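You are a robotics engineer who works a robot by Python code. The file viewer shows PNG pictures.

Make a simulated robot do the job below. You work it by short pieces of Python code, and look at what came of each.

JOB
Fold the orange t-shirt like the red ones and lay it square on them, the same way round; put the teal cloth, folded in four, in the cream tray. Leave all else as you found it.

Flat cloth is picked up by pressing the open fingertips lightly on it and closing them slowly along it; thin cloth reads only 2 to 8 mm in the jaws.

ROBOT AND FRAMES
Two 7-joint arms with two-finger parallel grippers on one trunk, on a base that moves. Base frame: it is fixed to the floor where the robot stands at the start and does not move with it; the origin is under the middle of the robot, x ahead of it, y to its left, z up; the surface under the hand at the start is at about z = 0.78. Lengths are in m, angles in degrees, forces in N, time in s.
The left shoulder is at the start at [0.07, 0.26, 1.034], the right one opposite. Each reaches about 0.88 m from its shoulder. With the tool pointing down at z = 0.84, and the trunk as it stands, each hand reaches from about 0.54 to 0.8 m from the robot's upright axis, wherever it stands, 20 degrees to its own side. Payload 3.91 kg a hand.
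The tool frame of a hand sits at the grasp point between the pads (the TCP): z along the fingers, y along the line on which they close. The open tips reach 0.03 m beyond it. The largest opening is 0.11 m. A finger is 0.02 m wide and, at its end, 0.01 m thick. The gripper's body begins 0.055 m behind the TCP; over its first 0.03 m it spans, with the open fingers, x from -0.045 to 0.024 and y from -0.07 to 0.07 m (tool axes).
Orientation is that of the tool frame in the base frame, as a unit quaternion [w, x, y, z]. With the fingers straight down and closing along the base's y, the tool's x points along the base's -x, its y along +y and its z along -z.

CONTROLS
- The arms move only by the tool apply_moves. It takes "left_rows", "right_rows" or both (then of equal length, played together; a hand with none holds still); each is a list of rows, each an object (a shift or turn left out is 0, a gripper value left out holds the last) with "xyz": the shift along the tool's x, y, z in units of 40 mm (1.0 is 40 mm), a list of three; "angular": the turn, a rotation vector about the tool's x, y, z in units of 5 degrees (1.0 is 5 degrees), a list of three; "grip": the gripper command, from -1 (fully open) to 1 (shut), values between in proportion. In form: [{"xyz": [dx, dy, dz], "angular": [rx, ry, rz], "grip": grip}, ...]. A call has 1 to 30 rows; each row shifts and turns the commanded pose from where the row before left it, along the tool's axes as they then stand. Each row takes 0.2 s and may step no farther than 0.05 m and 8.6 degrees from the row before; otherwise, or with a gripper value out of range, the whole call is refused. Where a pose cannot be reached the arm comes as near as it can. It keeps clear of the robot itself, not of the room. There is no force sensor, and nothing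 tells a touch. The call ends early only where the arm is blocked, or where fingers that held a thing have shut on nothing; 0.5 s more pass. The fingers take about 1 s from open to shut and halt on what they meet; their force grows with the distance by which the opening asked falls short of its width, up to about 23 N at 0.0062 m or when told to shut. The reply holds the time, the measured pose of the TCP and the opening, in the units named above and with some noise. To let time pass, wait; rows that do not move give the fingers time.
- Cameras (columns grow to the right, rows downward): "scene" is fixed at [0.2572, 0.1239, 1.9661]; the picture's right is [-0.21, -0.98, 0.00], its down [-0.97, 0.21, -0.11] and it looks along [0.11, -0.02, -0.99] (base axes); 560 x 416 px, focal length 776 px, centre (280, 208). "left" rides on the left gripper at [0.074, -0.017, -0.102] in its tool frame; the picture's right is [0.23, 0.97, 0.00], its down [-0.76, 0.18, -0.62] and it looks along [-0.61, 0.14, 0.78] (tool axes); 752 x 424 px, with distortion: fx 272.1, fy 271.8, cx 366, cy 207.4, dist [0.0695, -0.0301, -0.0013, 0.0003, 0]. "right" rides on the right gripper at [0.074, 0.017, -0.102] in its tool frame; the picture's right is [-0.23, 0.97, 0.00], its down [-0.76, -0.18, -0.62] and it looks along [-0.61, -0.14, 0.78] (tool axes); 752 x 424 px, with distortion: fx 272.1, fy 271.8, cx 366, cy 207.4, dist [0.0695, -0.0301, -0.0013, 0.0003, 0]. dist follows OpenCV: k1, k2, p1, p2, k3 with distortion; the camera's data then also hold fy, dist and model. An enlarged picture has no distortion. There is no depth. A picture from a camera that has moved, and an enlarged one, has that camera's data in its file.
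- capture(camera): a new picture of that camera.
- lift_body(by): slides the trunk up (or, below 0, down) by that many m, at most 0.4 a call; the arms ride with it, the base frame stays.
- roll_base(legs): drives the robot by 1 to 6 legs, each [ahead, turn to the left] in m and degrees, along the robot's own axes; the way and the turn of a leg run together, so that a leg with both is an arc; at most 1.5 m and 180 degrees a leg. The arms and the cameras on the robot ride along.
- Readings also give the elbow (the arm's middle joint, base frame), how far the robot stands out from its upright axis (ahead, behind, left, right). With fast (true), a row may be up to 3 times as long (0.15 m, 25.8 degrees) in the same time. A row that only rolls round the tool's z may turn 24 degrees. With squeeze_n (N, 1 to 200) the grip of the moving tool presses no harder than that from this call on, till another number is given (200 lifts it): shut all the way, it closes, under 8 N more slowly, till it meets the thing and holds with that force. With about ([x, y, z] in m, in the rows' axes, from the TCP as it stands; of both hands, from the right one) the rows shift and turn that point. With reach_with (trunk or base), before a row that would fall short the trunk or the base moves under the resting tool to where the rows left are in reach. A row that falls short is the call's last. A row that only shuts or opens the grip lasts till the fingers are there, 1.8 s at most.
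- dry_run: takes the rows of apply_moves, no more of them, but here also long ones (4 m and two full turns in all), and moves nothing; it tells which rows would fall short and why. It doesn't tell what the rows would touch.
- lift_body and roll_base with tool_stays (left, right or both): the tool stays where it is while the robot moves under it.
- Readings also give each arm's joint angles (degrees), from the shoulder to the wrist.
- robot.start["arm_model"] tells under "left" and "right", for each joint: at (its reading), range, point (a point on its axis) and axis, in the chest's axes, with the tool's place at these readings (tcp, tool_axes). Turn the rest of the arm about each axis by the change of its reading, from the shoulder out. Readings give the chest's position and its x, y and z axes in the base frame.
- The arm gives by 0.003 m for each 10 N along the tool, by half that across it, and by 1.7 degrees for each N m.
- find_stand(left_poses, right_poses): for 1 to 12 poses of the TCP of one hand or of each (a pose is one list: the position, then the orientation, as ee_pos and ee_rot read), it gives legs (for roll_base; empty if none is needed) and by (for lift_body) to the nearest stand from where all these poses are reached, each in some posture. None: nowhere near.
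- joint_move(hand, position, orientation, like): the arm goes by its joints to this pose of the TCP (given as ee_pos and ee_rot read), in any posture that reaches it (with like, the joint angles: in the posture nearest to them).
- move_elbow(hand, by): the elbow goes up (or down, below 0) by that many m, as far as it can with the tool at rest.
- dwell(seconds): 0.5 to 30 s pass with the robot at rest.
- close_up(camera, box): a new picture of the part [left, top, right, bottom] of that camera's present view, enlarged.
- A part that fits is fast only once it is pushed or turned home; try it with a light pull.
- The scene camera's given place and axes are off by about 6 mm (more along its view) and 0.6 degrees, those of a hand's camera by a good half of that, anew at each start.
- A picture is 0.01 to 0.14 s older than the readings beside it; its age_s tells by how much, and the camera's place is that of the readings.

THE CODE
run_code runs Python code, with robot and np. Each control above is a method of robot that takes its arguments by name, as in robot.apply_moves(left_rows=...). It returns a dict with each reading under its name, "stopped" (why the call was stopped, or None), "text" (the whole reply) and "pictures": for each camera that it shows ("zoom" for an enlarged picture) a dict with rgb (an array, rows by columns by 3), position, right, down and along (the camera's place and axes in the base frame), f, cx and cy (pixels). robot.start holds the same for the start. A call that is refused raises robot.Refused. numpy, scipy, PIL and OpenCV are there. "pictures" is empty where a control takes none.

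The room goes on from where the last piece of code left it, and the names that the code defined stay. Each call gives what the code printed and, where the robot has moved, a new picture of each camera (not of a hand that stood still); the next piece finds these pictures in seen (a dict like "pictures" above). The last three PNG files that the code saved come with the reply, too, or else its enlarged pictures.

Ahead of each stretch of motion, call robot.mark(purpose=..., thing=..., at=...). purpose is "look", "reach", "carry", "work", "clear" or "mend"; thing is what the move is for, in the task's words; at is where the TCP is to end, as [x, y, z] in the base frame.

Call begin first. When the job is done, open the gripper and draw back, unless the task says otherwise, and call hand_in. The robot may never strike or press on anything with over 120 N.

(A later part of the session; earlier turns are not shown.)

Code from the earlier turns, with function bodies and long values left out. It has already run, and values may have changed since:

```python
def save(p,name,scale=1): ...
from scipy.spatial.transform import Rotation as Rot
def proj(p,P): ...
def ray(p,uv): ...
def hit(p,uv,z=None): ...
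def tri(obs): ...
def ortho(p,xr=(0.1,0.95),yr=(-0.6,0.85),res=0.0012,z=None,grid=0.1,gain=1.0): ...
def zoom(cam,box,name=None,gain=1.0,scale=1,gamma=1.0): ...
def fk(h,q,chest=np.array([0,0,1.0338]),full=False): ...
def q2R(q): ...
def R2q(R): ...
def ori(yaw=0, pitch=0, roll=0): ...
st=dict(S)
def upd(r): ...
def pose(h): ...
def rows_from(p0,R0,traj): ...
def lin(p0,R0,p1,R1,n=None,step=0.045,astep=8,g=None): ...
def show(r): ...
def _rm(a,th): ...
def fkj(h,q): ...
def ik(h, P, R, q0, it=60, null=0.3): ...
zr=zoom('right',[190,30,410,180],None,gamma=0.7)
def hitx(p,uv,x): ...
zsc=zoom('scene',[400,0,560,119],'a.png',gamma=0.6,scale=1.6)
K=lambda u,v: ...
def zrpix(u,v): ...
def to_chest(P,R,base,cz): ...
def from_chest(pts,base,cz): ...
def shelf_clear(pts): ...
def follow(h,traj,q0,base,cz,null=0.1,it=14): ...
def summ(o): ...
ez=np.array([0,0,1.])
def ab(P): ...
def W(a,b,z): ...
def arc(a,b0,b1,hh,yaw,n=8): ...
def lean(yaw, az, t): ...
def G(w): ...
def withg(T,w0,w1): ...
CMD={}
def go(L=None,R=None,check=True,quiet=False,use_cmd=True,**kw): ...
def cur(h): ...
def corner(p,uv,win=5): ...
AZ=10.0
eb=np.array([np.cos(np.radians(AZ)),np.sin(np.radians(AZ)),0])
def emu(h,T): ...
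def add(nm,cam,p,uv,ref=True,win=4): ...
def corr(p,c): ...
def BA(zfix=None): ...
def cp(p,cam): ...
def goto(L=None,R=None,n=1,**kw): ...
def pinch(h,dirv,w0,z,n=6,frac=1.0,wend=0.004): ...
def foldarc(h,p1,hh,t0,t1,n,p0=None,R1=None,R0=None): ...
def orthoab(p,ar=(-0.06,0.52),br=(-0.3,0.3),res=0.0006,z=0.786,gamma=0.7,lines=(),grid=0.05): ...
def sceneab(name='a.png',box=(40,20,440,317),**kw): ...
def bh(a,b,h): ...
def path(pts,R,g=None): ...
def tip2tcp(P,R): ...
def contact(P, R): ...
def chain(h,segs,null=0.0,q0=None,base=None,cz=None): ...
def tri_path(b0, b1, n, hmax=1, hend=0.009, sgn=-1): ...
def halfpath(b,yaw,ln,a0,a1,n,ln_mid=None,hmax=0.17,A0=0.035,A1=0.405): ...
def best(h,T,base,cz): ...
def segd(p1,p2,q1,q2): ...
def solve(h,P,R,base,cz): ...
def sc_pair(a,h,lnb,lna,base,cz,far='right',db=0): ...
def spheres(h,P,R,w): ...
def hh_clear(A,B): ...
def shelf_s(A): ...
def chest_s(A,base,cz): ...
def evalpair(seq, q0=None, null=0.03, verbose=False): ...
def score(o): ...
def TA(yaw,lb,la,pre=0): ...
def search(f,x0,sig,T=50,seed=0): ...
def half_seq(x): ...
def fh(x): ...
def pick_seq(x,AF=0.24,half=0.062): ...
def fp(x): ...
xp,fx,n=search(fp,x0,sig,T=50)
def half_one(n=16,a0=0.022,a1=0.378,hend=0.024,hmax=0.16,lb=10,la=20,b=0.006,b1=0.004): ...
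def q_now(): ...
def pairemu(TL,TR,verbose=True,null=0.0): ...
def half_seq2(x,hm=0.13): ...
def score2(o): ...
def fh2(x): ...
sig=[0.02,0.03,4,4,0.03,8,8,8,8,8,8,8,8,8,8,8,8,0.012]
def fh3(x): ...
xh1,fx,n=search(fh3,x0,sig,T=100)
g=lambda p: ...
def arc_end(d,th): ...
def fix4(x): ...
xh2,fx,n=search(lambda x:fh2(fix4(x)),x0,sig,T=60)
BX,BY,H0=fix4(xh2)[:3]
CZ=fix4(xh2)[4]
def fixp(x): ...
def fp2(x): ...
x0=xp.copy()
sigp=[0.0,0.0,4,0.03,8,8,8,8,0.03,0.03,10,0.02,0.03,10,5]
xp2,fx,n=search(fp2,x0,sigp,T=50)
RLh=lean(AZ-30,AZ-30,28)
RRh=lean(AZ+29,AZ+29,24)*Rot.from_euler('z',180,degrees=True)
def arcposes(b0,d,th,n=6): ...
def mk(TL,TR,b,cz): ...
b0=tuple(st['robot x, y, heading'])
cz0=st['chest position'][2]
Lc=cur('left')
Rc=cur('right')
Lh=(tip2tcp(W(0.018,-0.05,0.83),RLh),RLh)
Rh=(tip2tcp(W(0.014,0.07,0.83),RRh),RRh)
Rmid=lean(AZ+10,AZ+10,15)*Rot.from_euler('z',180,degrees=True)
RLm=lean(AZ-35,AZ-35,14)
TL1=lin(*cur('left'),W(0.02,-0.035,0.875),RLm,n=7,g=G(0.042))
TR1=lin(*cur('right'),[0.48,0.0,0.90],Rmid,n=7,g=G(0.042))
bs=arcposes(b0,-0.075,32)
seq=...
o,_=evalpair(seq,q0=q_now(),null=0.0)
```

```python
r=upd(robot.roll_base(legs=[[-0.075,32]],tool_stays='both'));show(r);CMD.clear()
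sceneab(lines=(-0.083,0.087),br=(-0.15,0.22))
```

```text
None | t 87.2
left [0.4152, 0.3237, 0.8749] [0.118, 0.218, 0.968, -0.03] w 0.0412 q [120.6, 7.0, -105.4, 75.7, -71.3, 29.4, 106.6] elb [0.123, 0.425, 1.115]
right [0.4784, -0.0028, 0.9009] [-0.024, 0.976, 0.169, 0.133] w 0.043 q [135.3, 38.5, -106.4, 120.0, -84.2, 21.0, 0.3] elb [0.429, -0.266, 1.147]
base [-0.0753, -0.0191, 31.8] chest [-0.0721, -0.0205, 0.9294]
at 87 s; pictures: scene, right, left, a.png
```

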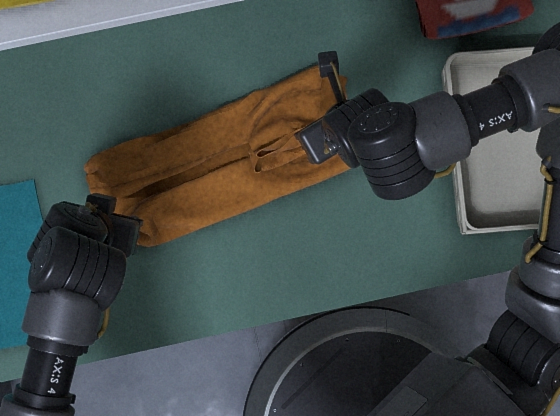

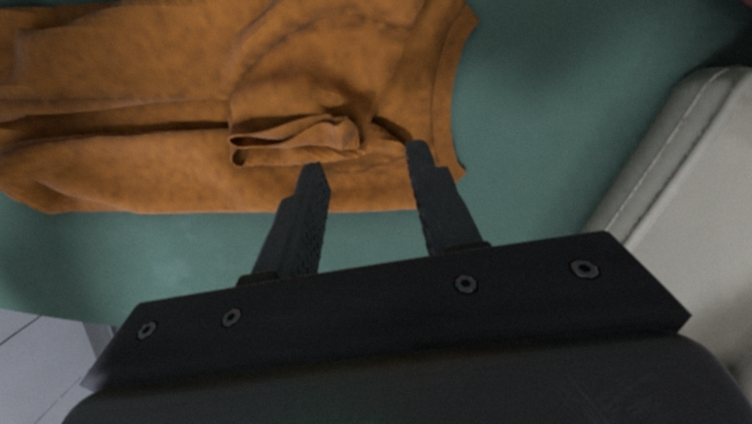

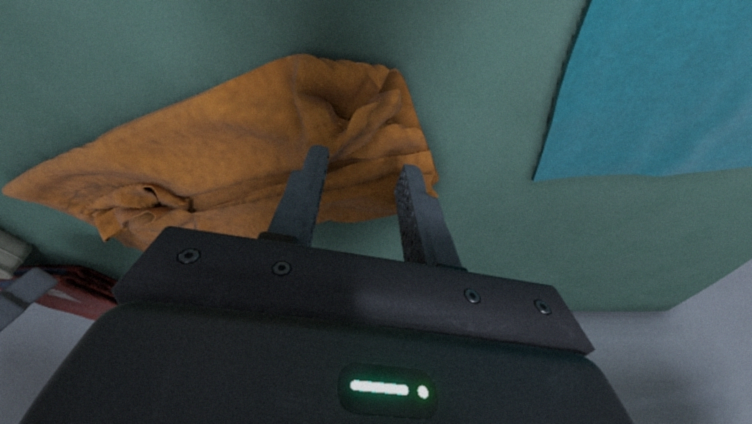

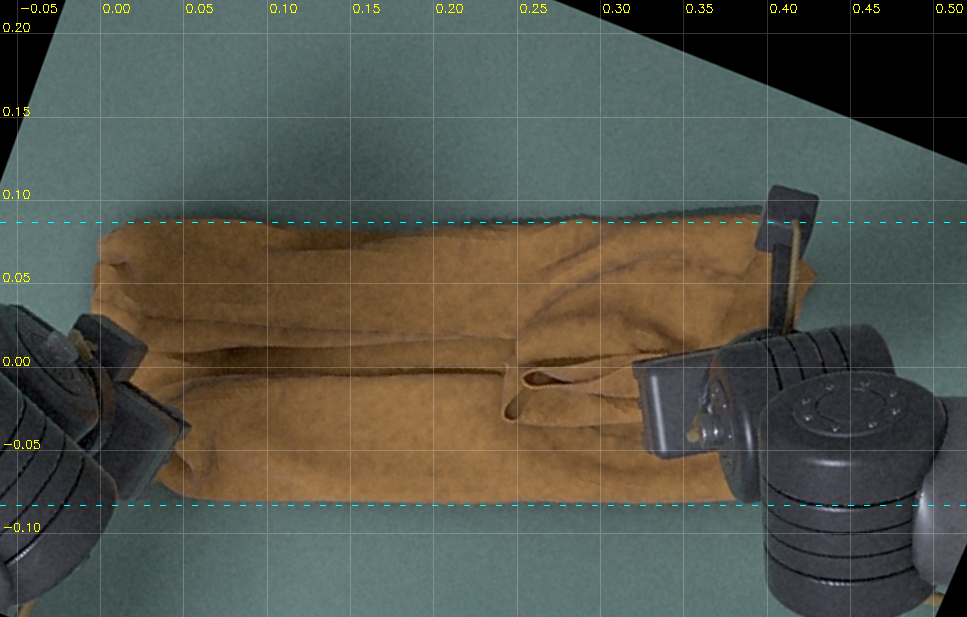

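```python
def sync():
    st['robot x, y, heading']=[st['chest position'][0],st['chest position'][1],float(np.degrees(np.arctan2(st['chest axes'][0][1],st['chest axes'][0][0])))]
sync();print(st['robot x, y, heading'])
F180=Rot.from_euler('z',180,degrees=True)
RLh=lean(AZ-32,AZ-32,32);RRh=lean(AZ+32,AZ+32,18)*F180
TL=lin(*cur('left'),contact(W(0.012,-0.058,0.822),RLh),RLh,n=9,g=G(0.042))
TR=lin(*cur('right'),contact(W(0.014,0.07,0.822),RRh),RRh,n=9,g=G(0.042))
TR=[(p+ez*0.015*np.sin(np.pi*(i+1)/9),R,g) for i,(p,R,g) in enumerate(TR)]
o=pairemu(TL,TR)
if o[:,8].min()>0.01:
    r=go(TL,TR)
    zl=zoom('left',[240,40,520,240],'a.png',gamma=0.7);zr2=zoom('right',[220,60,500,260],'b.png',gamma=0.6)
    save(np.hstack([orthoab(cp(z,c),ar=(-0.04,0.08),br=(-0.1,0.11),res=0.0003,z=0.79,grid=0.02,gamma=0.6) for z,c in((zl,'left'),(zr2,'right'))]),'c.png')
```

```text
[-0.0721, -0.0205, 31.72236240953686]
L e0.000 m 14 sh0.186 ch0.215 | R e0.000 m  2 sh0.076 ch0.239 | hh 0.166 [ 120    9 -104   79  -70   27  109] [ 133   33 -106  115  -82   20   -2]
L e0.000 m 15 sh0.196 ch0.222 | R e0.000 m  3 sh0.076 ch0.242 | hh 0.136 [ 119   12 -102   83  -69   24  111] [ 131   28 -107  108  -81   19   -5]
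L e0.000 m 17 sh0.207 ch0.228 | R e0.000 m  5 sh0.079 ch0.233 | hh 0.109 [ 118   14 -101   86  -67   22  113] [ 129   23 -107  102  -79   19   -9]
L e0.000 m 18 sh0.217 ch0.234 | R e0.000 m  6 sh0.084 ch0.222 | hh 0.086 [ 118   16 -100   89  -66   19  114] [ 128   18 -108   94  -78   19  -13]
L e0.000 m 20 sh0.228 ch0.240 | R e0.000 m  8 sh0.093 ch0.212 | hh 0.069 [117  18 -99  92 -64  17 116] [ 126   13 -109   86  -76   19  -17]
L e0.000 m 21 sh0.239 ch0.246 | R e0.000 m  9 sh0.106 ch0.203 | hh 0.049 [116  20 -99  95 -63  14 117] [ 124    7 -111   77  -75   20  -22]
L e0.000 m 22 sh0.250 ch0.252 | R e0.000 m 11 sh0.111 ch0.196 | hh 0.036 [115  22 -98  98 -62  12 118] [ 122    1 -113   67  -73   23  -28]
L e0.000 m 24 sh0.260 ch0.258 | R e0.000 m 13 sh0.116 ch0.191 | hh 0.033 [115  23 -98 100 -60   9 119] [ 119   -7 -117   54  -71   27  -34]
L e0.000 m 25 sh0.271 ch0.264 | R e0.000 m  6 sh0.122 ch0.186 | hh 0.042 [114  25 -97 103 -59   7 120] [ 116  -17 -126   36  -69   37  -42]
min: err 0.000 margin 2 shelf 0.076 chest 0.186 hh 0.033
left pos [0.383  0.3342 0.8525] err mm [-0.3 -0.   0.3] deg 0.2 w 0.0412
right pos [0.5168 0.3511 0.853 ] err mm [-0.   0.2 -0.3] deg 0.2 w 0.043
   left q [113.8, 25.1, -96.9, 102.6, -59.4, 7.1, 120.5] elb [0.059, 0.522, 1.0699]
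   right q [117.8, -16.3, -132.0, 41.0, -61.4, 41.0, -34.8] elb [0.333, 0.0749, 1.078]
   base [-0.0753, -0.0191, 31.8] chest [-0.0726, -0.0201, 0.93] t 89.8
at 90 s; pictures: scene, right, left, a.png, b.png, c.png
```

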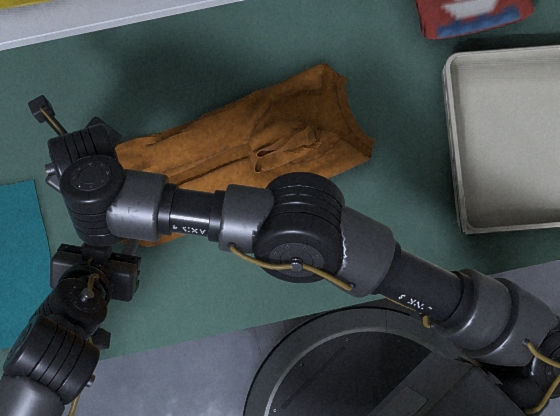

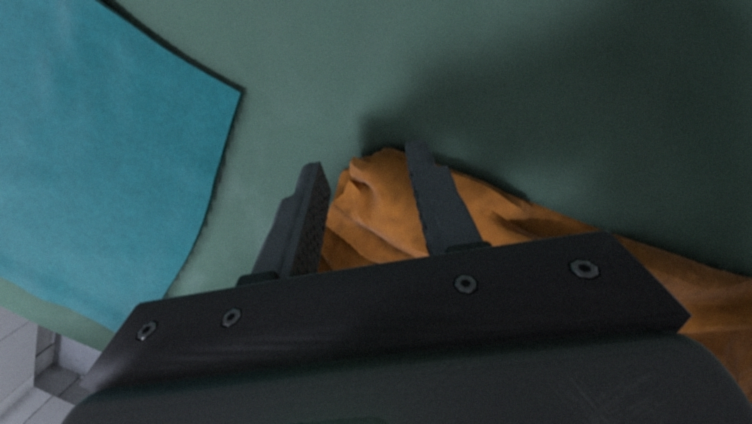

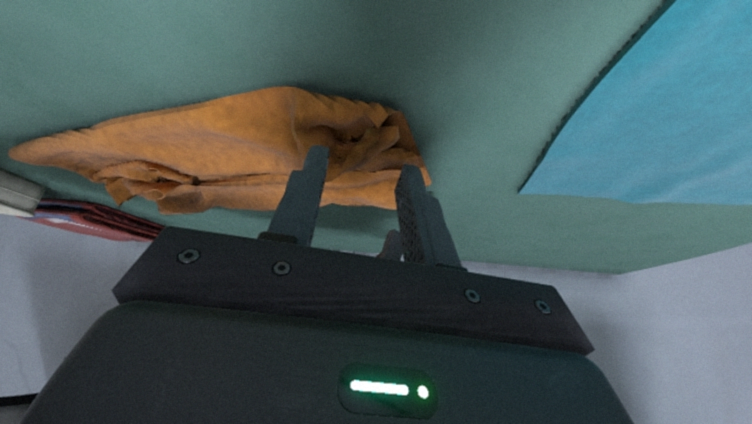

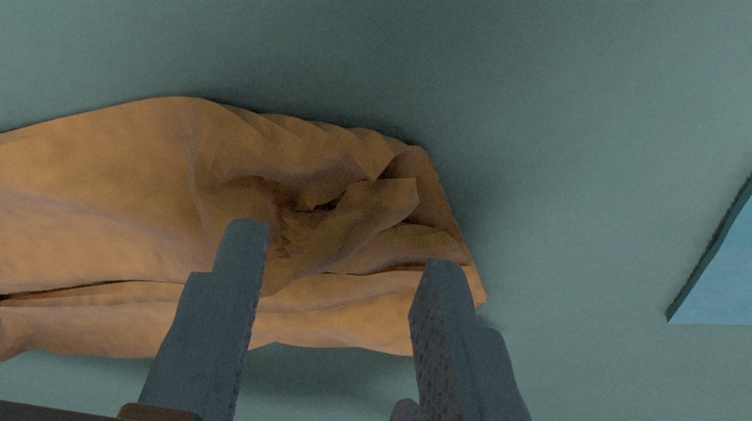

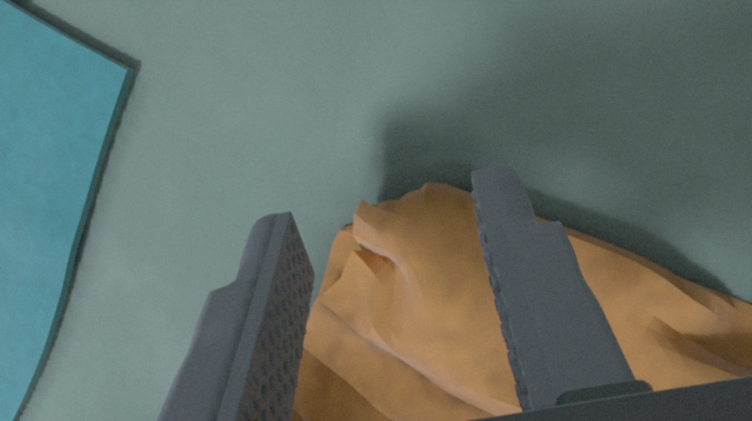

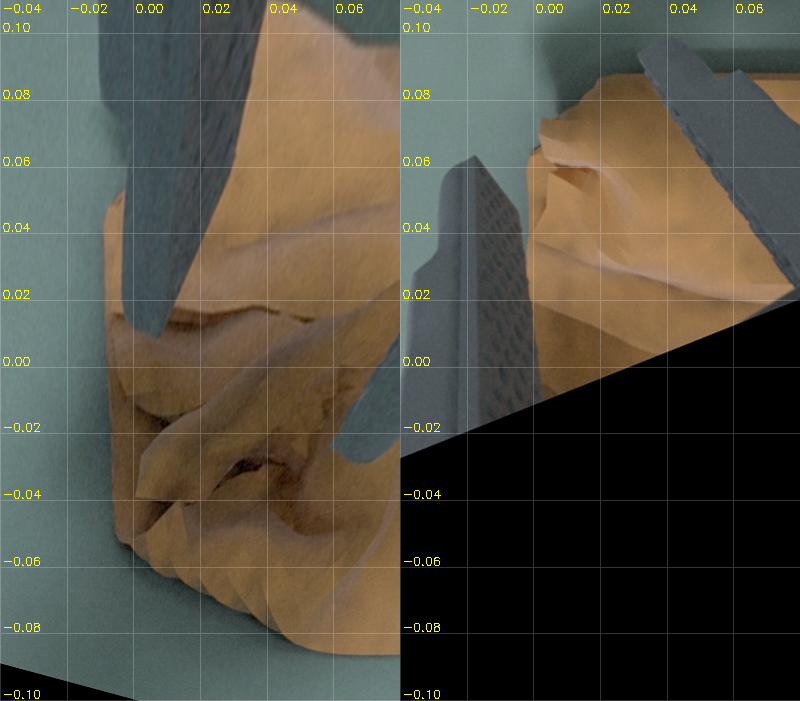

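```python
RRh=lean(AZ+32,AZ+32,22)*F180
pl_=contact(W(0.016,-0.053,0.781),RLh);pr_=contact(W(0.016,0.065,0.781),RRh)
def pin(p,R,w0,n=7): return [(p+ez*0.016,R,G(w0)),(p+ez*0.003,R,G(w0)),(p,R,G(w0))]+[(p,R,G(w0*(1-i/n))) for i in range(1,n+1)]+[(p,R,1.0)]
TL=pin(pl_,RLh,0.043);TR=pin(pr_,RRh,0.043)
o=pairemu(TL,TR,verbose=False)
robot.mark(purpose='work',thing='orange t-shirt: pinch both hem corners',at=pl_.tolist())
r=go(TL,TR)
zl=zoom('left',[240,60,520,240],'a.png',gamma=0.7);zr2=zoom('right',[220,80,500,260],'b.png',gamma=0.6)
```

```text
min: err 0.000 margin 14 shelf 0.155 chest 0.196 hh 0.024
left pos [0.3881 0.3305 0.8123] err mm [-0.8 -0.6  1.1] deg 0.1 w 0.0048
right pos [0.5101 0.3455 0.8136] err mm [-0.5 -1.1  1.4] deg 0.1 w 0.0038
   left q [109.2, 24.6, -97.8, 103.2, -57.5, 2.2, 119.4] elb [0.07, 0.525, 1.043]
   right q [115.7, -9.1, -122.1, 56.7, -60.0, 22.1, -28.7] elb [0.368, 0.046, 1.076]
   base [-0.0753, -0.0191, 31.8] chest [-0.0728, -0.0209, 0.93] t 95.2
at 95 s; pictures: scene, right, left, a.png, b.png
```

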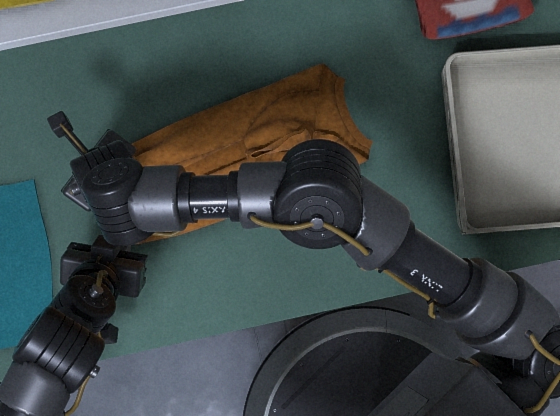

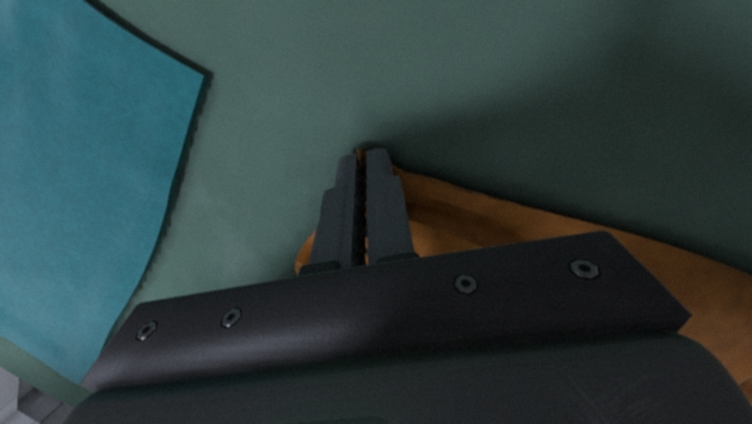

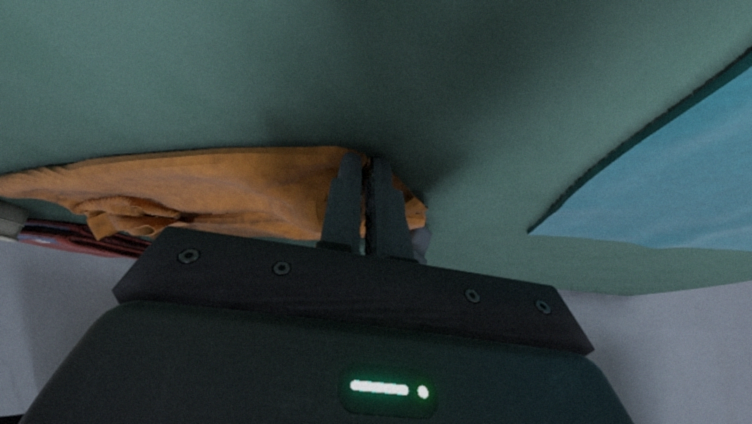

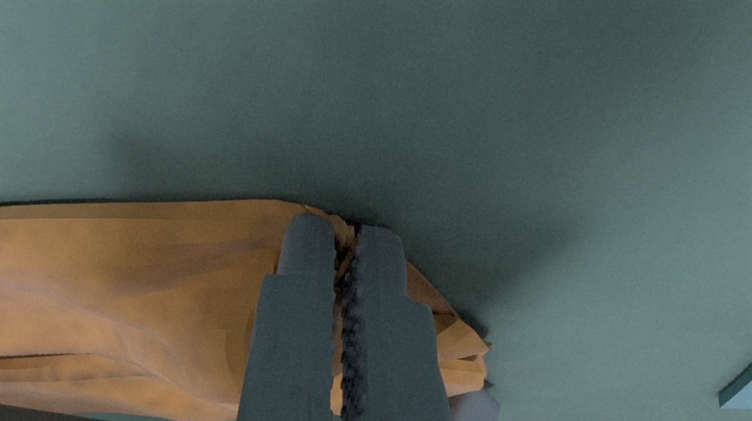

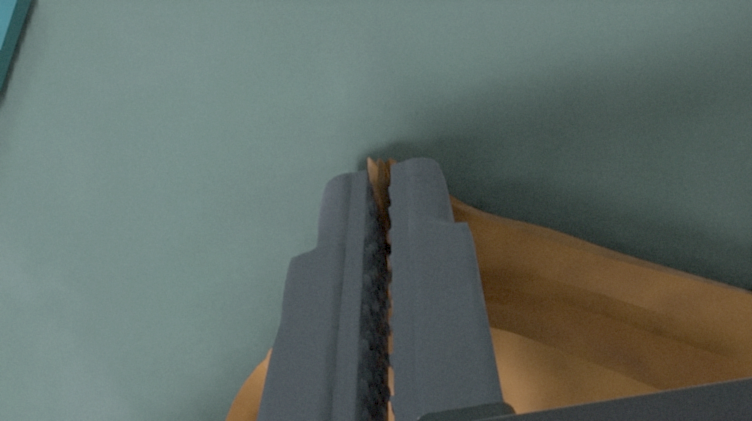

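```python
def hf2(n=16,a0=0.016,a1=0.366,hend=0.02,hmax=0.16,laL=20,laR=-25,bL=-0.064,bR=0.071):
    TL=[];TR=[]
    for i,a in enumerate(np.linspace(a0,a1,n+1)[1:]):
        u=(i+1)/n;h=min(1.12*(a-a0),hmax,a1-a+hend);s=min(1,u*5);t=min(1,u*1.6)
        RL_=Rot.from_rotvec(-eb*np.radians(laL*u))*RLh;RR_=Rot.from_rotvec(-eb*np.radians(laR*t))*RRh
        offL=RLh.inv().apply(pl_-W(0.016,-0.053,0.781));offR=RRh.inv().apply(pr_-W(0.016,0.065,0.781))
        TL.append((W(a,-0.053+(bL+0.053)*s,0.784+h)+RL_.apply(offL),RL_,None));TR.append((W(a,0.065+(bR-0.065)*s,0.784+h)+RR_.apply(offR),RR_,None))
    return TL,TR
HL,HR=hf2()
o=pairemu(HL,HR)
print(robot.dry_run(left_rows=rows_from(*cur('left'),HL),right_rows=rows_from(*cur('right'),HR))['text'])
if o[:,[2,6]].min()>0.025 and o[:,[0,4]].max()<0.002:
    robot.mark(purpose='work',thing='orange t-shirt: fold the hem up to the shoulders',at=HL[-1][0].tolist())
    r=go(HL[:5],HR[:5],quiet=True)
    zl=zoom('left',[100,0,600,280],'a.png',gamma=0.7);zr2=zoom('right',[150,20,650,300],'b.png',gamma=0.6)
```

```text
L e0.000 m 26 sh0.275 ch0.261 | R e0.000 m 20 sh0.138 ch0.199 | hh 0.030 [111  22 -96 103 -58   4 123] [ 119   -3 -119   64  -60   20  -28]
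L e0.000 m 25 sh0.263 ch0.253 | R e0.000 m 25 sh0.119 ch0.202 | hh 0.036 [113  21 -94 103 -59   6 126] [ 121    3 -117   70  -59   18  -27]
L e0.000 m 24 sh0.252 ch0.244 | R e0.000 m 25 sh0.098 ch0.207 | hh 0.043 [115  19 -92 102 -60   8 129] [ 123    8 -115   75  -59   18  -26]
L e0.000 m 23 sh0.240 ch0.234 | R e0.000 m 25 sh0.078 ch0.214 | hh 0.046 [117  17 -90 101 -61  10 131] [ 126   13 -113   79  -59   18  -26]
L e0.000 m 23 sh0.223 ch0.224 | R e0.000 m 25 sh0.059 ch0.221 | hh 0.049 [119  14 -88  98 -61  12 133] [ 128   18 -112   83  -59   18  -26]
L e0.000 m 22 sh0.206 ch0.214 | R e0.000 m 25 sh0.041 ch0.229 | hh 0.052 [121  12 -87  96 -62  14 135] [ 130   22 -111   85  -59   19  -26]
L e0.000 m 22 sh0.196 ch0.207 | R e0.000 m 25 sh0.031 ch0.241 | hh 0.056 [122   9 -86  94 -62  15 137] [ 131   26 -110   88  -59   19  -26]
L e0.000 m 23 sh0.194 ch0.203 | R e0.000 m 27 sh0.030 ch0.255 | hh 0.060 [122   7 -85  93 -61  14 139] [ 131   31 -109   93  -57   18  -26]
L e0.000 m 24 sh0.191 ch0.199 | R e0.000 m 28 sh0.030 ch0.270 | hh 0.063 [122   5 -84  93 -60  13 141] [ 132   36 -109   96  -56   17  -26]
L e0.000 m 25 sh0.194 ch0.197 | R e0.000 m 30 sh0.037 ch0.286 | hh 0.067 [121   3 -84  93 -59  11 143] [ 131   42 -108  100  -54   15  -27]
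L e0.000 m 24 sh0.206 ch0.198 | R e0.000 m 30 sh0.054 ch0.295 | hh 0.068 [118   1 -85  94 -57   7 145] [ 130   45 -109  104  -54   13  -28]
L e0.000 m 22 sh0.220 ch0.200 | R e0.000 m 31 sh0.073 ch0.302 | hh 0.069 [116  -1 -85  94 -56   3 146] [ 129   49 -110  107  -53   12  -30]
L e0.000 m 19 sh0.229 ch0.203 | R e0.000 m 32 sh0.093 ch0.309 | hh 0.070 [113  -4 -86  95 -54   0 147] [ 128   53 -111  109  -52   10  -32]
L e0.000 m 17 sh0.239 ch0.202 | R e0.000 m 33 sh0.111 ch0.317 | hh 0.071 [111  -6 -87  94 -52  -4 147] [ 126   57 -112  111  -51    9  -35]
L e0.000 m 14 sh0.251 ch0.194 | R e0.000 m 32 sh0.126 ch0.325 | hh 0.072 [108  -9 -89  93 -50  -7 147] [ 125   60 -114  112  -50    8  -38]
L e0.000 m 12 sh0.265 ch0.187 | R e0.000 m 31 sh0.141 ch0.332 | hh 0.073 [106 -11 -90  92 -48 -10 147] [ 124   64 -115  113  -49    7  -42]
min: err 0.000 margin 12 shelf 0.030 chest 0.187 hh 0.030
every row is in reach
left pos [0.3967 0.2242 0.9367] err mm [ 0.2 -0.5  0.6] deg 0.3 w 0.0048
right pos [0.5364 0.233  0.9364] err mm [-0.3 -0.3 -0.2] deg 0.1 w 0.0036
at 97 s; pictures: scene, right, left, a.png, b.png
```

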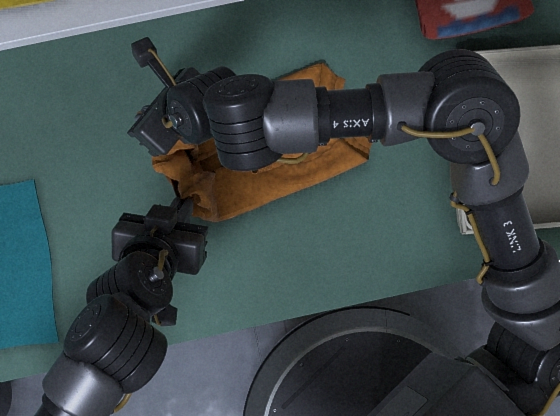

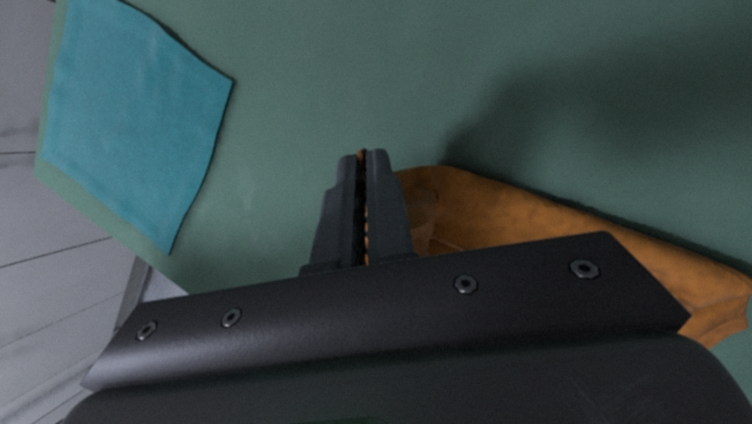

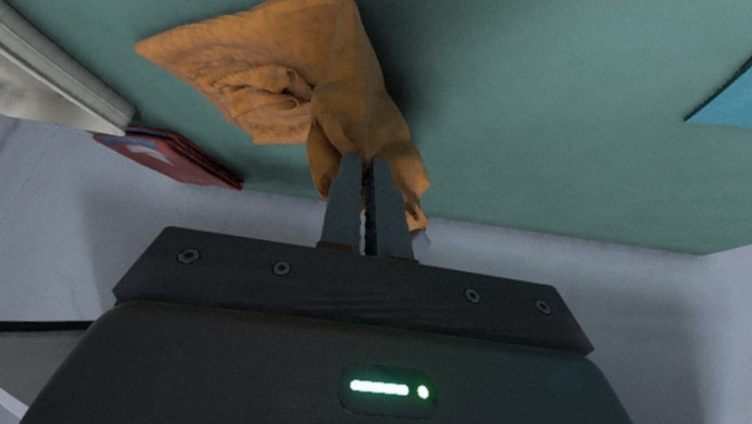

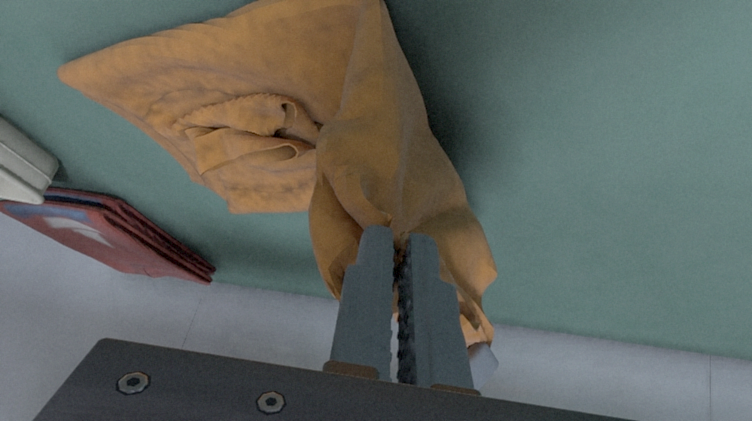

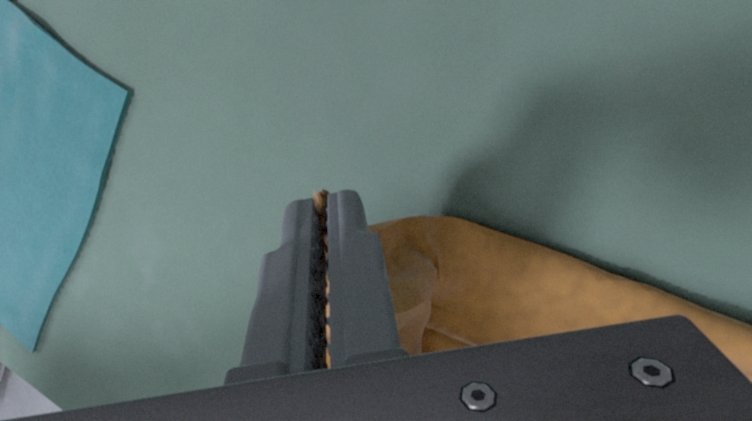

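```python
zoom('scene',[110,110,270,240],'a.png',gamma=0.55,scale=1.7);zoom('left',[280,60,460,280],'b.png',gamma=0.6,scale=1.7)
```

```text
at 97 s; pictures: a.png, b.png
```

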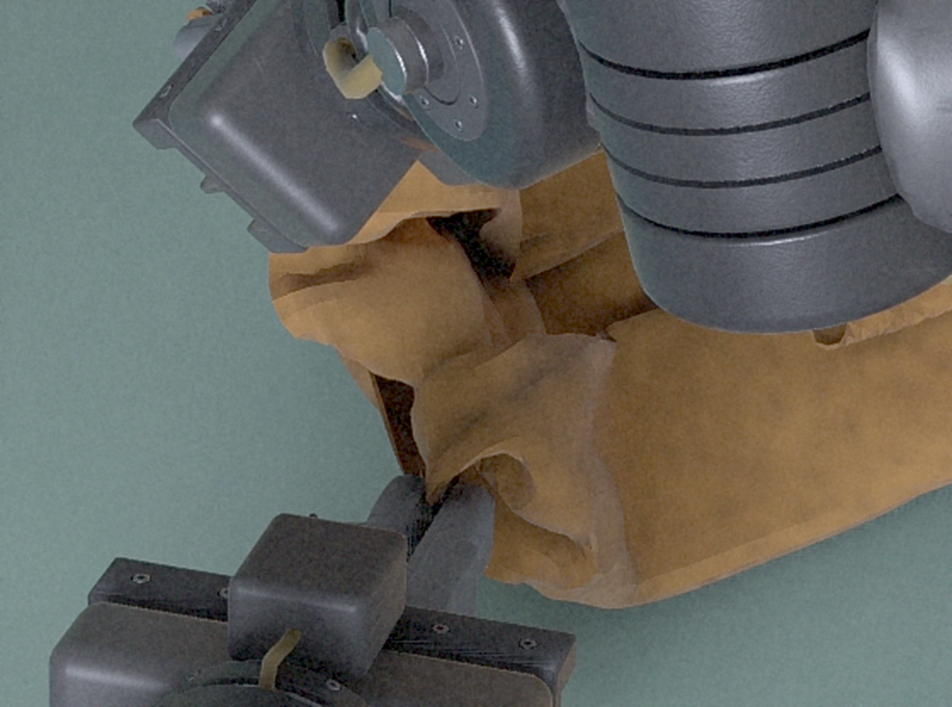

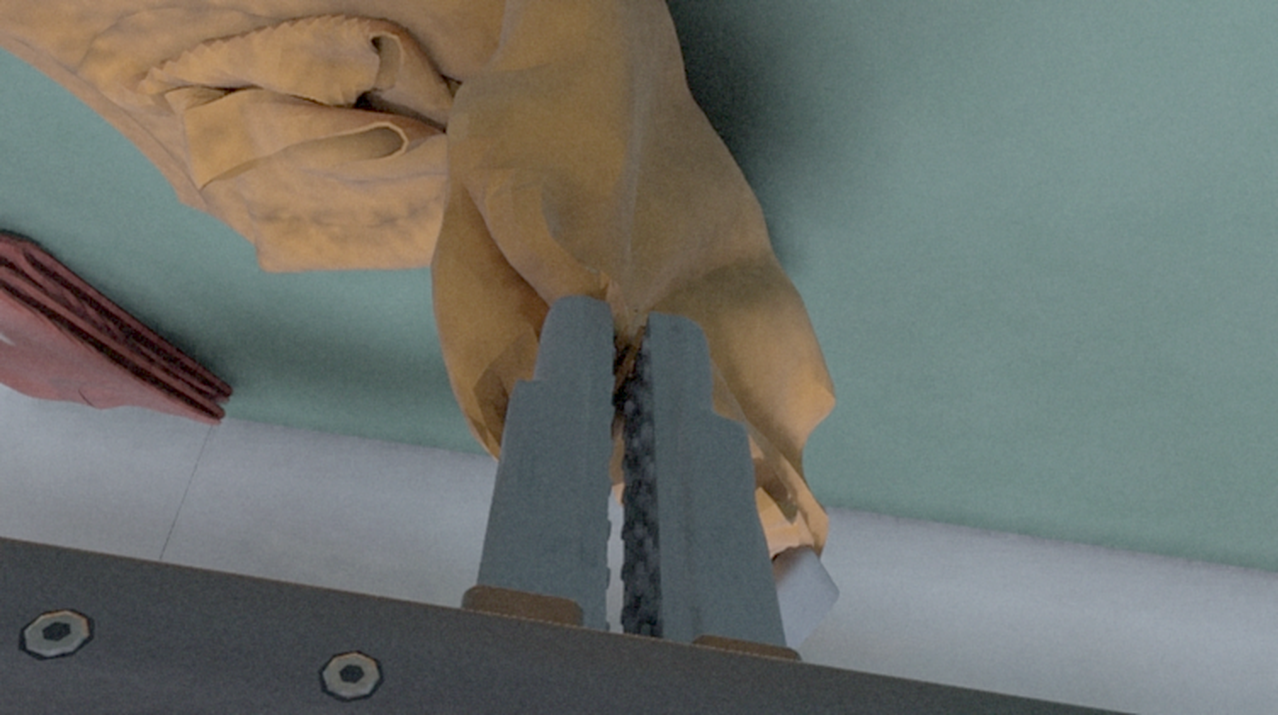

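```python
HL2=[(p-eb*0.008*min(1,(i+1)/3),R,g) for i,(p,R,g) in enumerate(HL[5:])]
HR2=[(p+eb*0.005*min(1,(i+1)/3)-ez*0.005*(1<=i<=4),R,g) for i,(p,R,g) in enumerate(HR[5:])]
o=pairemu(HL2,HR2,verbose=False)
if o[:,[2,6]].min()>0.025:
    r=go(HL2,HR2)
    sceneab(lines=(-0.083,0.087),br=(-0.15,0.22),ar=(0.1,0.52))
    zl=zoom('left',[180,20,680,300],'b.png',gamma=0.7);zr2=zoom('right',[100,20,600,300],'c.png',gamma=0.6)
```

```text
min: err 0.000 margin 12 shelf 0.030 chest 0.179 hh 0.056
left pos [ 0.4295 -0.0073  0.8314] err mm [ 0.3 -0.4  0.5] deg 0.2 w 0.0046
right pos [ 0.5834 -0.0101  0.8319] err mm [-1.1 -1.1  0.3] deg 0.4 w 0.0036
   left q [106.5, -10.8, -90.1, 94.8, -48.1, -11.0, 149.0] elb [0.202, 0.336, 1.033]
   right q [124.3, 63.3, -116.1, 112.8, -48.3, 7.5, -41.7] elb [0.438, -0.394, 1.028]
   base [-0.0753, -0.0191, 31.8] chest [-0.0725, -0.0208, 0.9296] t 99.9
at 102 s; pictures: scene, right, left, a.png, b.png, c.png
```

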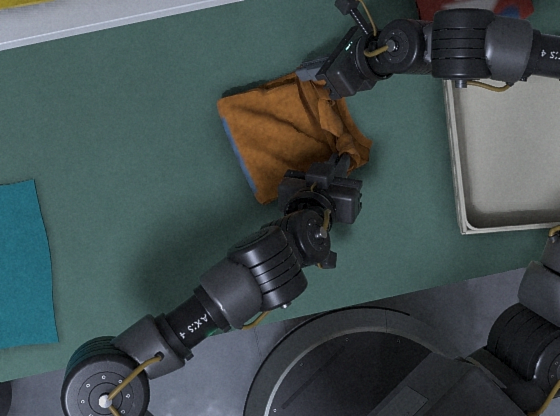

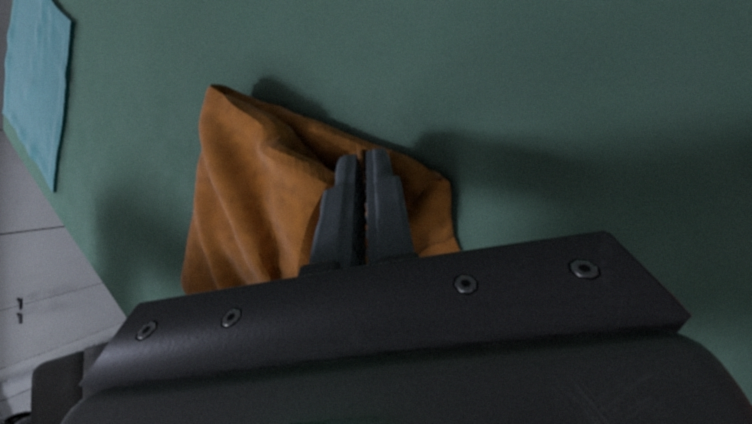

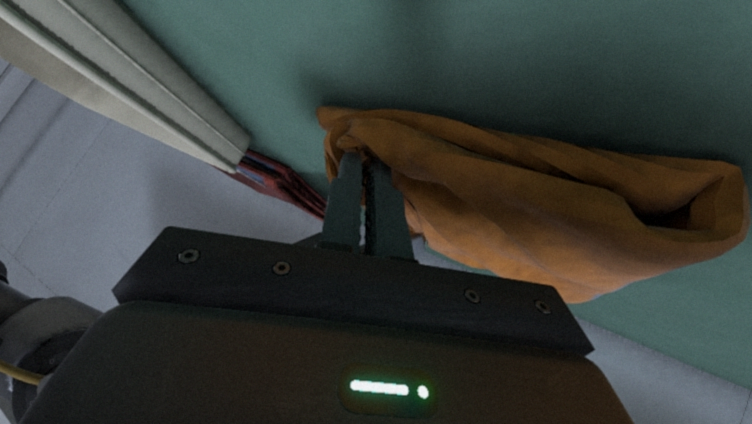

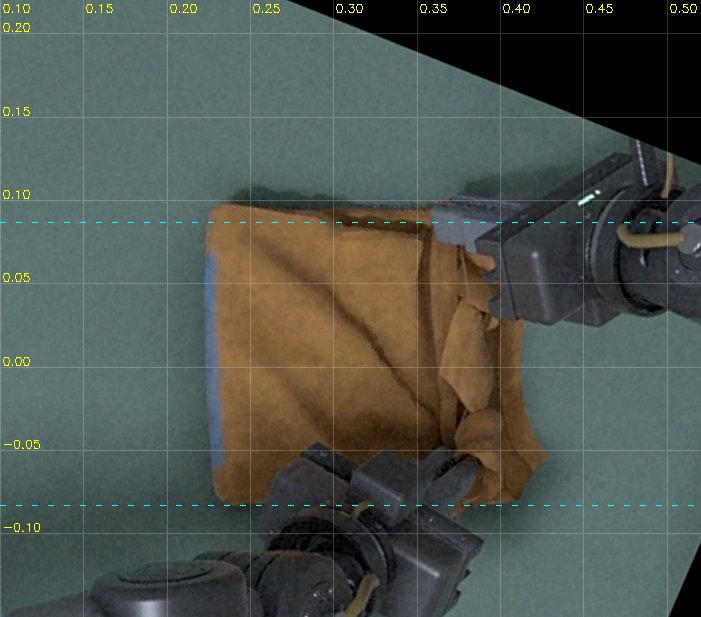

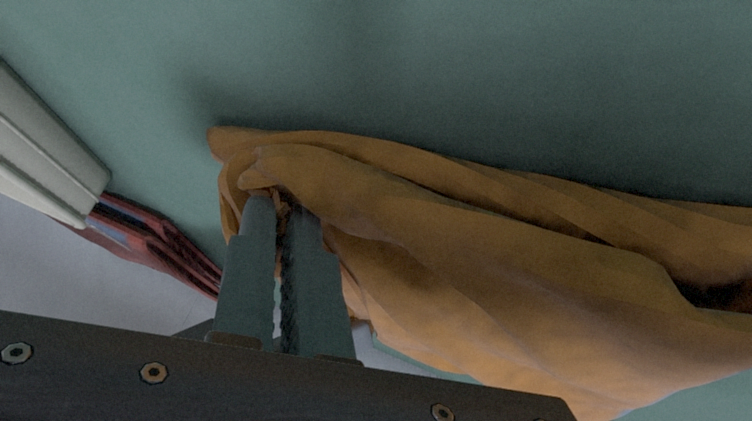

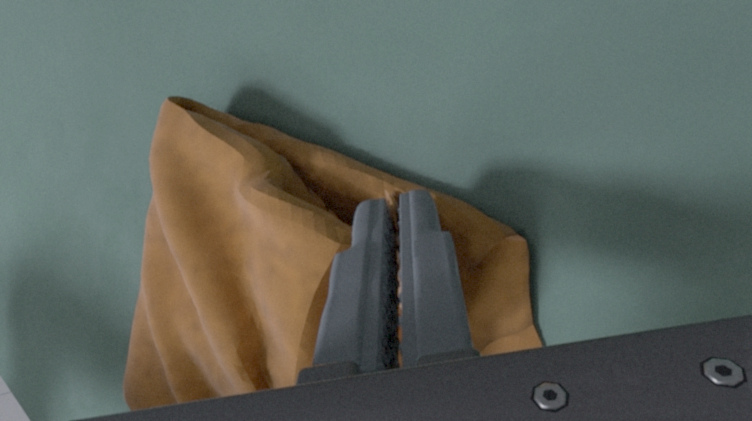

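```python
pl0,Rl0=cur('left');pr0,Rr0=cur('right')
TL=[(pl0-ez*0.004,Rl0,None),(pl0-ez*0.004,Rl0,G(0.014)),(pl0-ez*0.003,Rl0,G(0.026))]+[(pl0-Rl0.apply([0,0,d])+ez*d*0.4,Rl0,G(0.034)) for d in (0.012,0.035)]
TR=[(pr0-ez*0.004,Rr0,None),(pr0-ez*0.004,Rr0,G(0.014)),(pr0-ez*0.003,Rr0,G(0.026))]+[(pr0-Rr0.apply([0,0,d])+ez*d*0.4,Rr0,G(0.034)) for d in (0.012,0.035)]
o=pairemu(TL,TR,verbose=False)
robot.mark(purpose='clear',thing='orange t-shirt: let go of the hem',at=TL[-1][0].tolist())
r=go(TL,TR,quiet=True)
zrc=cp(zr,'right');zscc=cp(zsc,'scene')
for nm,a,b in [('blueL',(380,522),(212,210)),('blueR',(882,366),(674,97)),('boatL',(386,359),(230,45)),('boatB',(490,412),(318,112))]:
    print(nm,tri([(zrc,zrpix(*a)),(zscc,(b[0]/1.6,b[1]/1.6))]))
sceneab(lines=(-0.083,0.087),br=(-0.15,0.22),ar=(0.1,0.52))
save(ortho(zrc,xr=(0.55,0.87),yr=(-0.42,-0.12),res=0.0004,z=0.818,grid=0.02,gain=1.7),'b.png')
save(ortho(zscc,xr=(0.55,0.87),yr=(-0.42,-0.12),res=0.0004,z=0.818,grid=0.02,gain=1.7),'c.png')
```

```text
min: err 0.000 margin 12 shelf 0.115 chest 0.172 hh 0.084
left pos [0.4098 0.0091 0.8703] err mm [-0.6 -0.3  0.9] deg 0.3 w 0.0344
right pos [ 0.5761 -0.0301  0.8735] err mm [-0.9  0.6  1.4] deg 0.3 w 0.0344
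blueL (array([ 0.6007014 , -0.20662658,  0.81419063]), [0.0013369935274937066, 0.0013369935274937753])
blueR (array([ 0.60668648, -0.34123094,  0.81337657]), [8.311757060201573e-05, 8.311757060207382e-05])
boatL (array([ 0.64323066, -0.22064339,  0.82233579]), [0.0006536304657360468, 0.0006536304657360086])
boatB (array([ 0.62140849, -0.24151439,  0.81706456]), [0.0007236004073398309, 0.0007236004073398229])
at 106 s; pictures: scene, right, left, a.png, b.png, c.png
```

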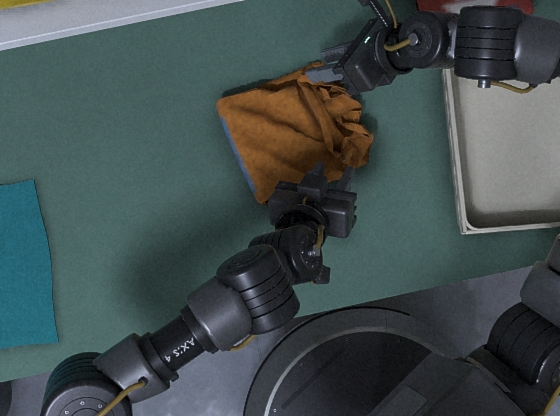

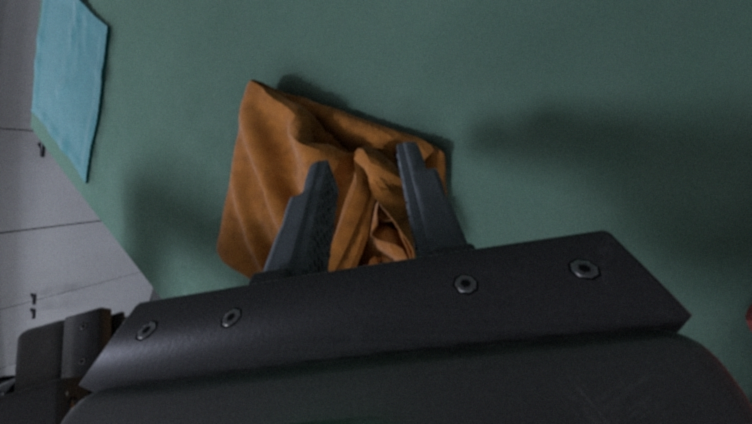

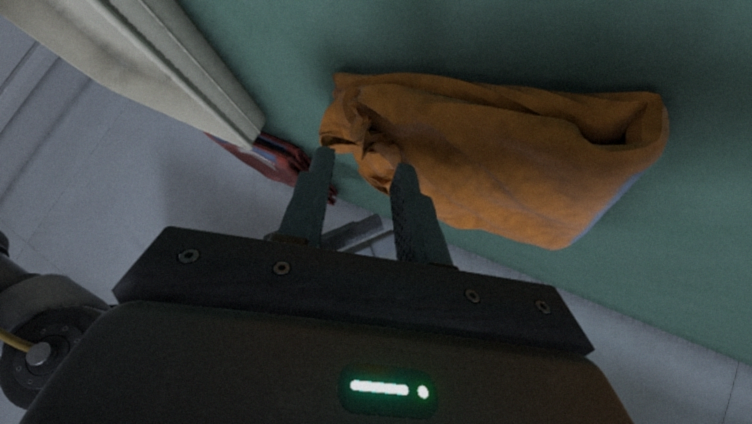

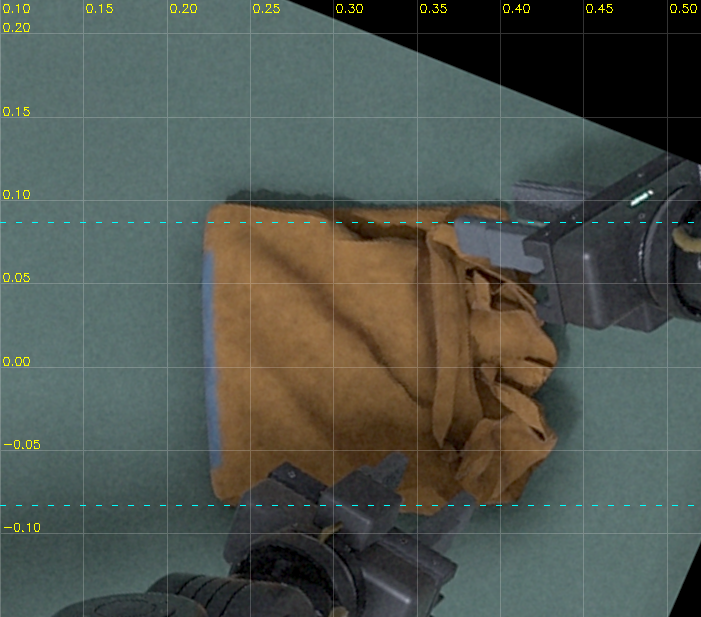

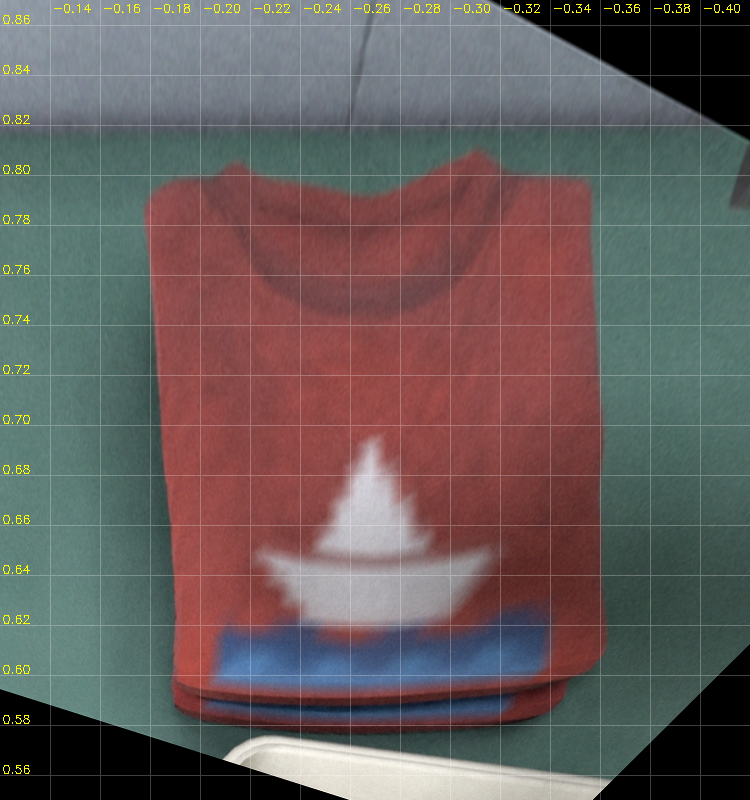

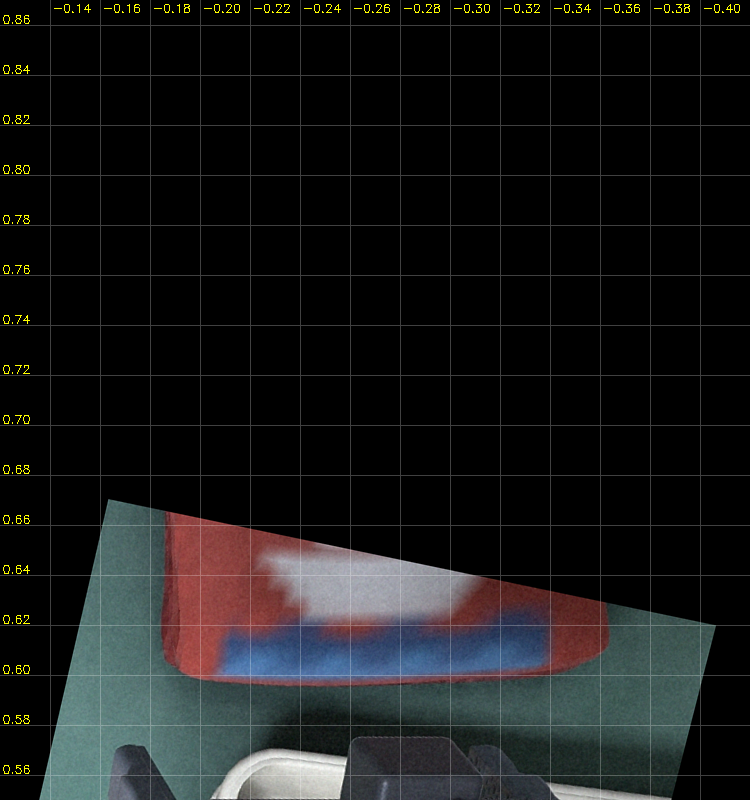

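```python
SAZ=1.7;sx=np.array([np.cos(np.radians(SAZ)),np.sin(np.radians(SAZ)),0]);sy=np.array([-sx[1],sx[0],0]);S0=np.array([0.597,-0.277,0])
def SW(u,v,z): return S0+u*sx+v*sy+z*ez
def layR(pitch,side,yaw=0,tw=0):
    # side +1 left hand, -1 right hand; fingers lean toward the wall; closing axis in the vertical plane
    R=ori(SAZ-90+tw) if side>0 else ori(SAZ-270+tw)
    return Rot.from_euler('z',yaw,degrees=True)*Rot.from_rotvec(-sy*np.radians(pitch))*R
print(layR(40,1).apply([0,0,1]),layR(40,1).apply([1,0,0]),layR(40,-1).apply([1,0,0]))
HALF=0.069
def lay_seq(x):
    bx,by,hd,cz,p0,p1,yl,yr=x;bx=min(bx,0.0);cz=max(cz,0.93);seq=[]
    for u,z,p in [(-0.02,1.06,p0),(0.1,1.06,p0),(0.21,1.055,p0),(0.16,0.975,p0+(p1-p0)*0.25),(0.09,0.90,p0+(p1-p0)*0.6),(0.015,0.826,p1)]:
        ps=[]
        for s,yw in((1,yl),(-1,yr)):
            R=layR(p,s,yw);ps.append((tip2tcp(SW(u,s*HALF,z),R),R))
        seq.append((ps[0],ps[1],(bx,by,hd),cz))
    return seq
def fl(x):
    pen=max(0,x[5]-40)*0.002+max(0,30-x[5])*0.002+max(0,x[4]-95)*0.002+np.maximum(np.abs(x[6:8])-20,0).sum()*0.002+0.03*np.hypot(x[0]+0.07,x[1]+0.02)+0.02*abs(x[3]-0.93)
    return score2(evalpair(lay_seq(x))[0])-pen
xl,fx,n=search(fl,[-0.02,-0.04,-18,0.95,85,38,-10,5],[0.02,0.02,4,0.03,5,3,6,6],T=60);print(xl.round(3).tolist(),fx,n);evalpair(lay_seq(xl),verbose=True);
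```

```text
[ 0.64250469  0.01906909 -0.76604444] [-2.96662441e-02  9.99559860e-01 -1.11022302e-16] [ 2.96662441e-02 -9.99559860e-01  1.11022302e-16]
[-0.075, -0.075, -6.906, 0.93, 93.049, 39.943, -19.984, 19.984] 0.02646697815230446 1691
L e0.000 m 16 sh0.090 ch0.176 | R e0.000 m 32 sh0.085 ch0.300 | hh 0.112 [ 129   -1 -105   99  -68  -57   90] [ 94  51 -68 112 -26 -30  12]
L e0.000 m 25 sh0.045 ch0.195 | R e0.000 m 60 sh0.045 ch0.311 | hh 0.112 [ 123    2 -115   78  -31  -48   57] [ 93  38 -69  84 -19 -18  -1]
L e0.000 m 18 sh0.050 ch0.209 | R e0.000 m 43 sh0.050 ch0.275 | hh 0.112 [ 113   -5 -121   45  -15  -28   44] [ 95  20 -72  46 -15   1 -10]
L e0.000 m 23 sh0.100 ch0.213 | R e0.000 m 52 sh0.100 ch0.294 | hh 0.111 [ 114    0 -113   62  -31  -32   48] [ 93  29 -73  66 -28 -10  -3]
L e0.000 m 23 sh0.134 ch0.215 | R e0.000 m 35 sh0.131 ch0.303 | hh 0.102 [ 113    0 -104   71  -53  -27   57] [ 95  34 -74  79 -49 -14   8]
L e0.000 m 14 sh0.154 ch0.212 | R e0.000 m 14 sh0.152 ch0.299 | hh 0.084 [111  -4 -99  70 -70 -13  63] [ 98  33 -77  84 -70 -10  20]
at 106 s; pictures: none, as the robot has not moved
```

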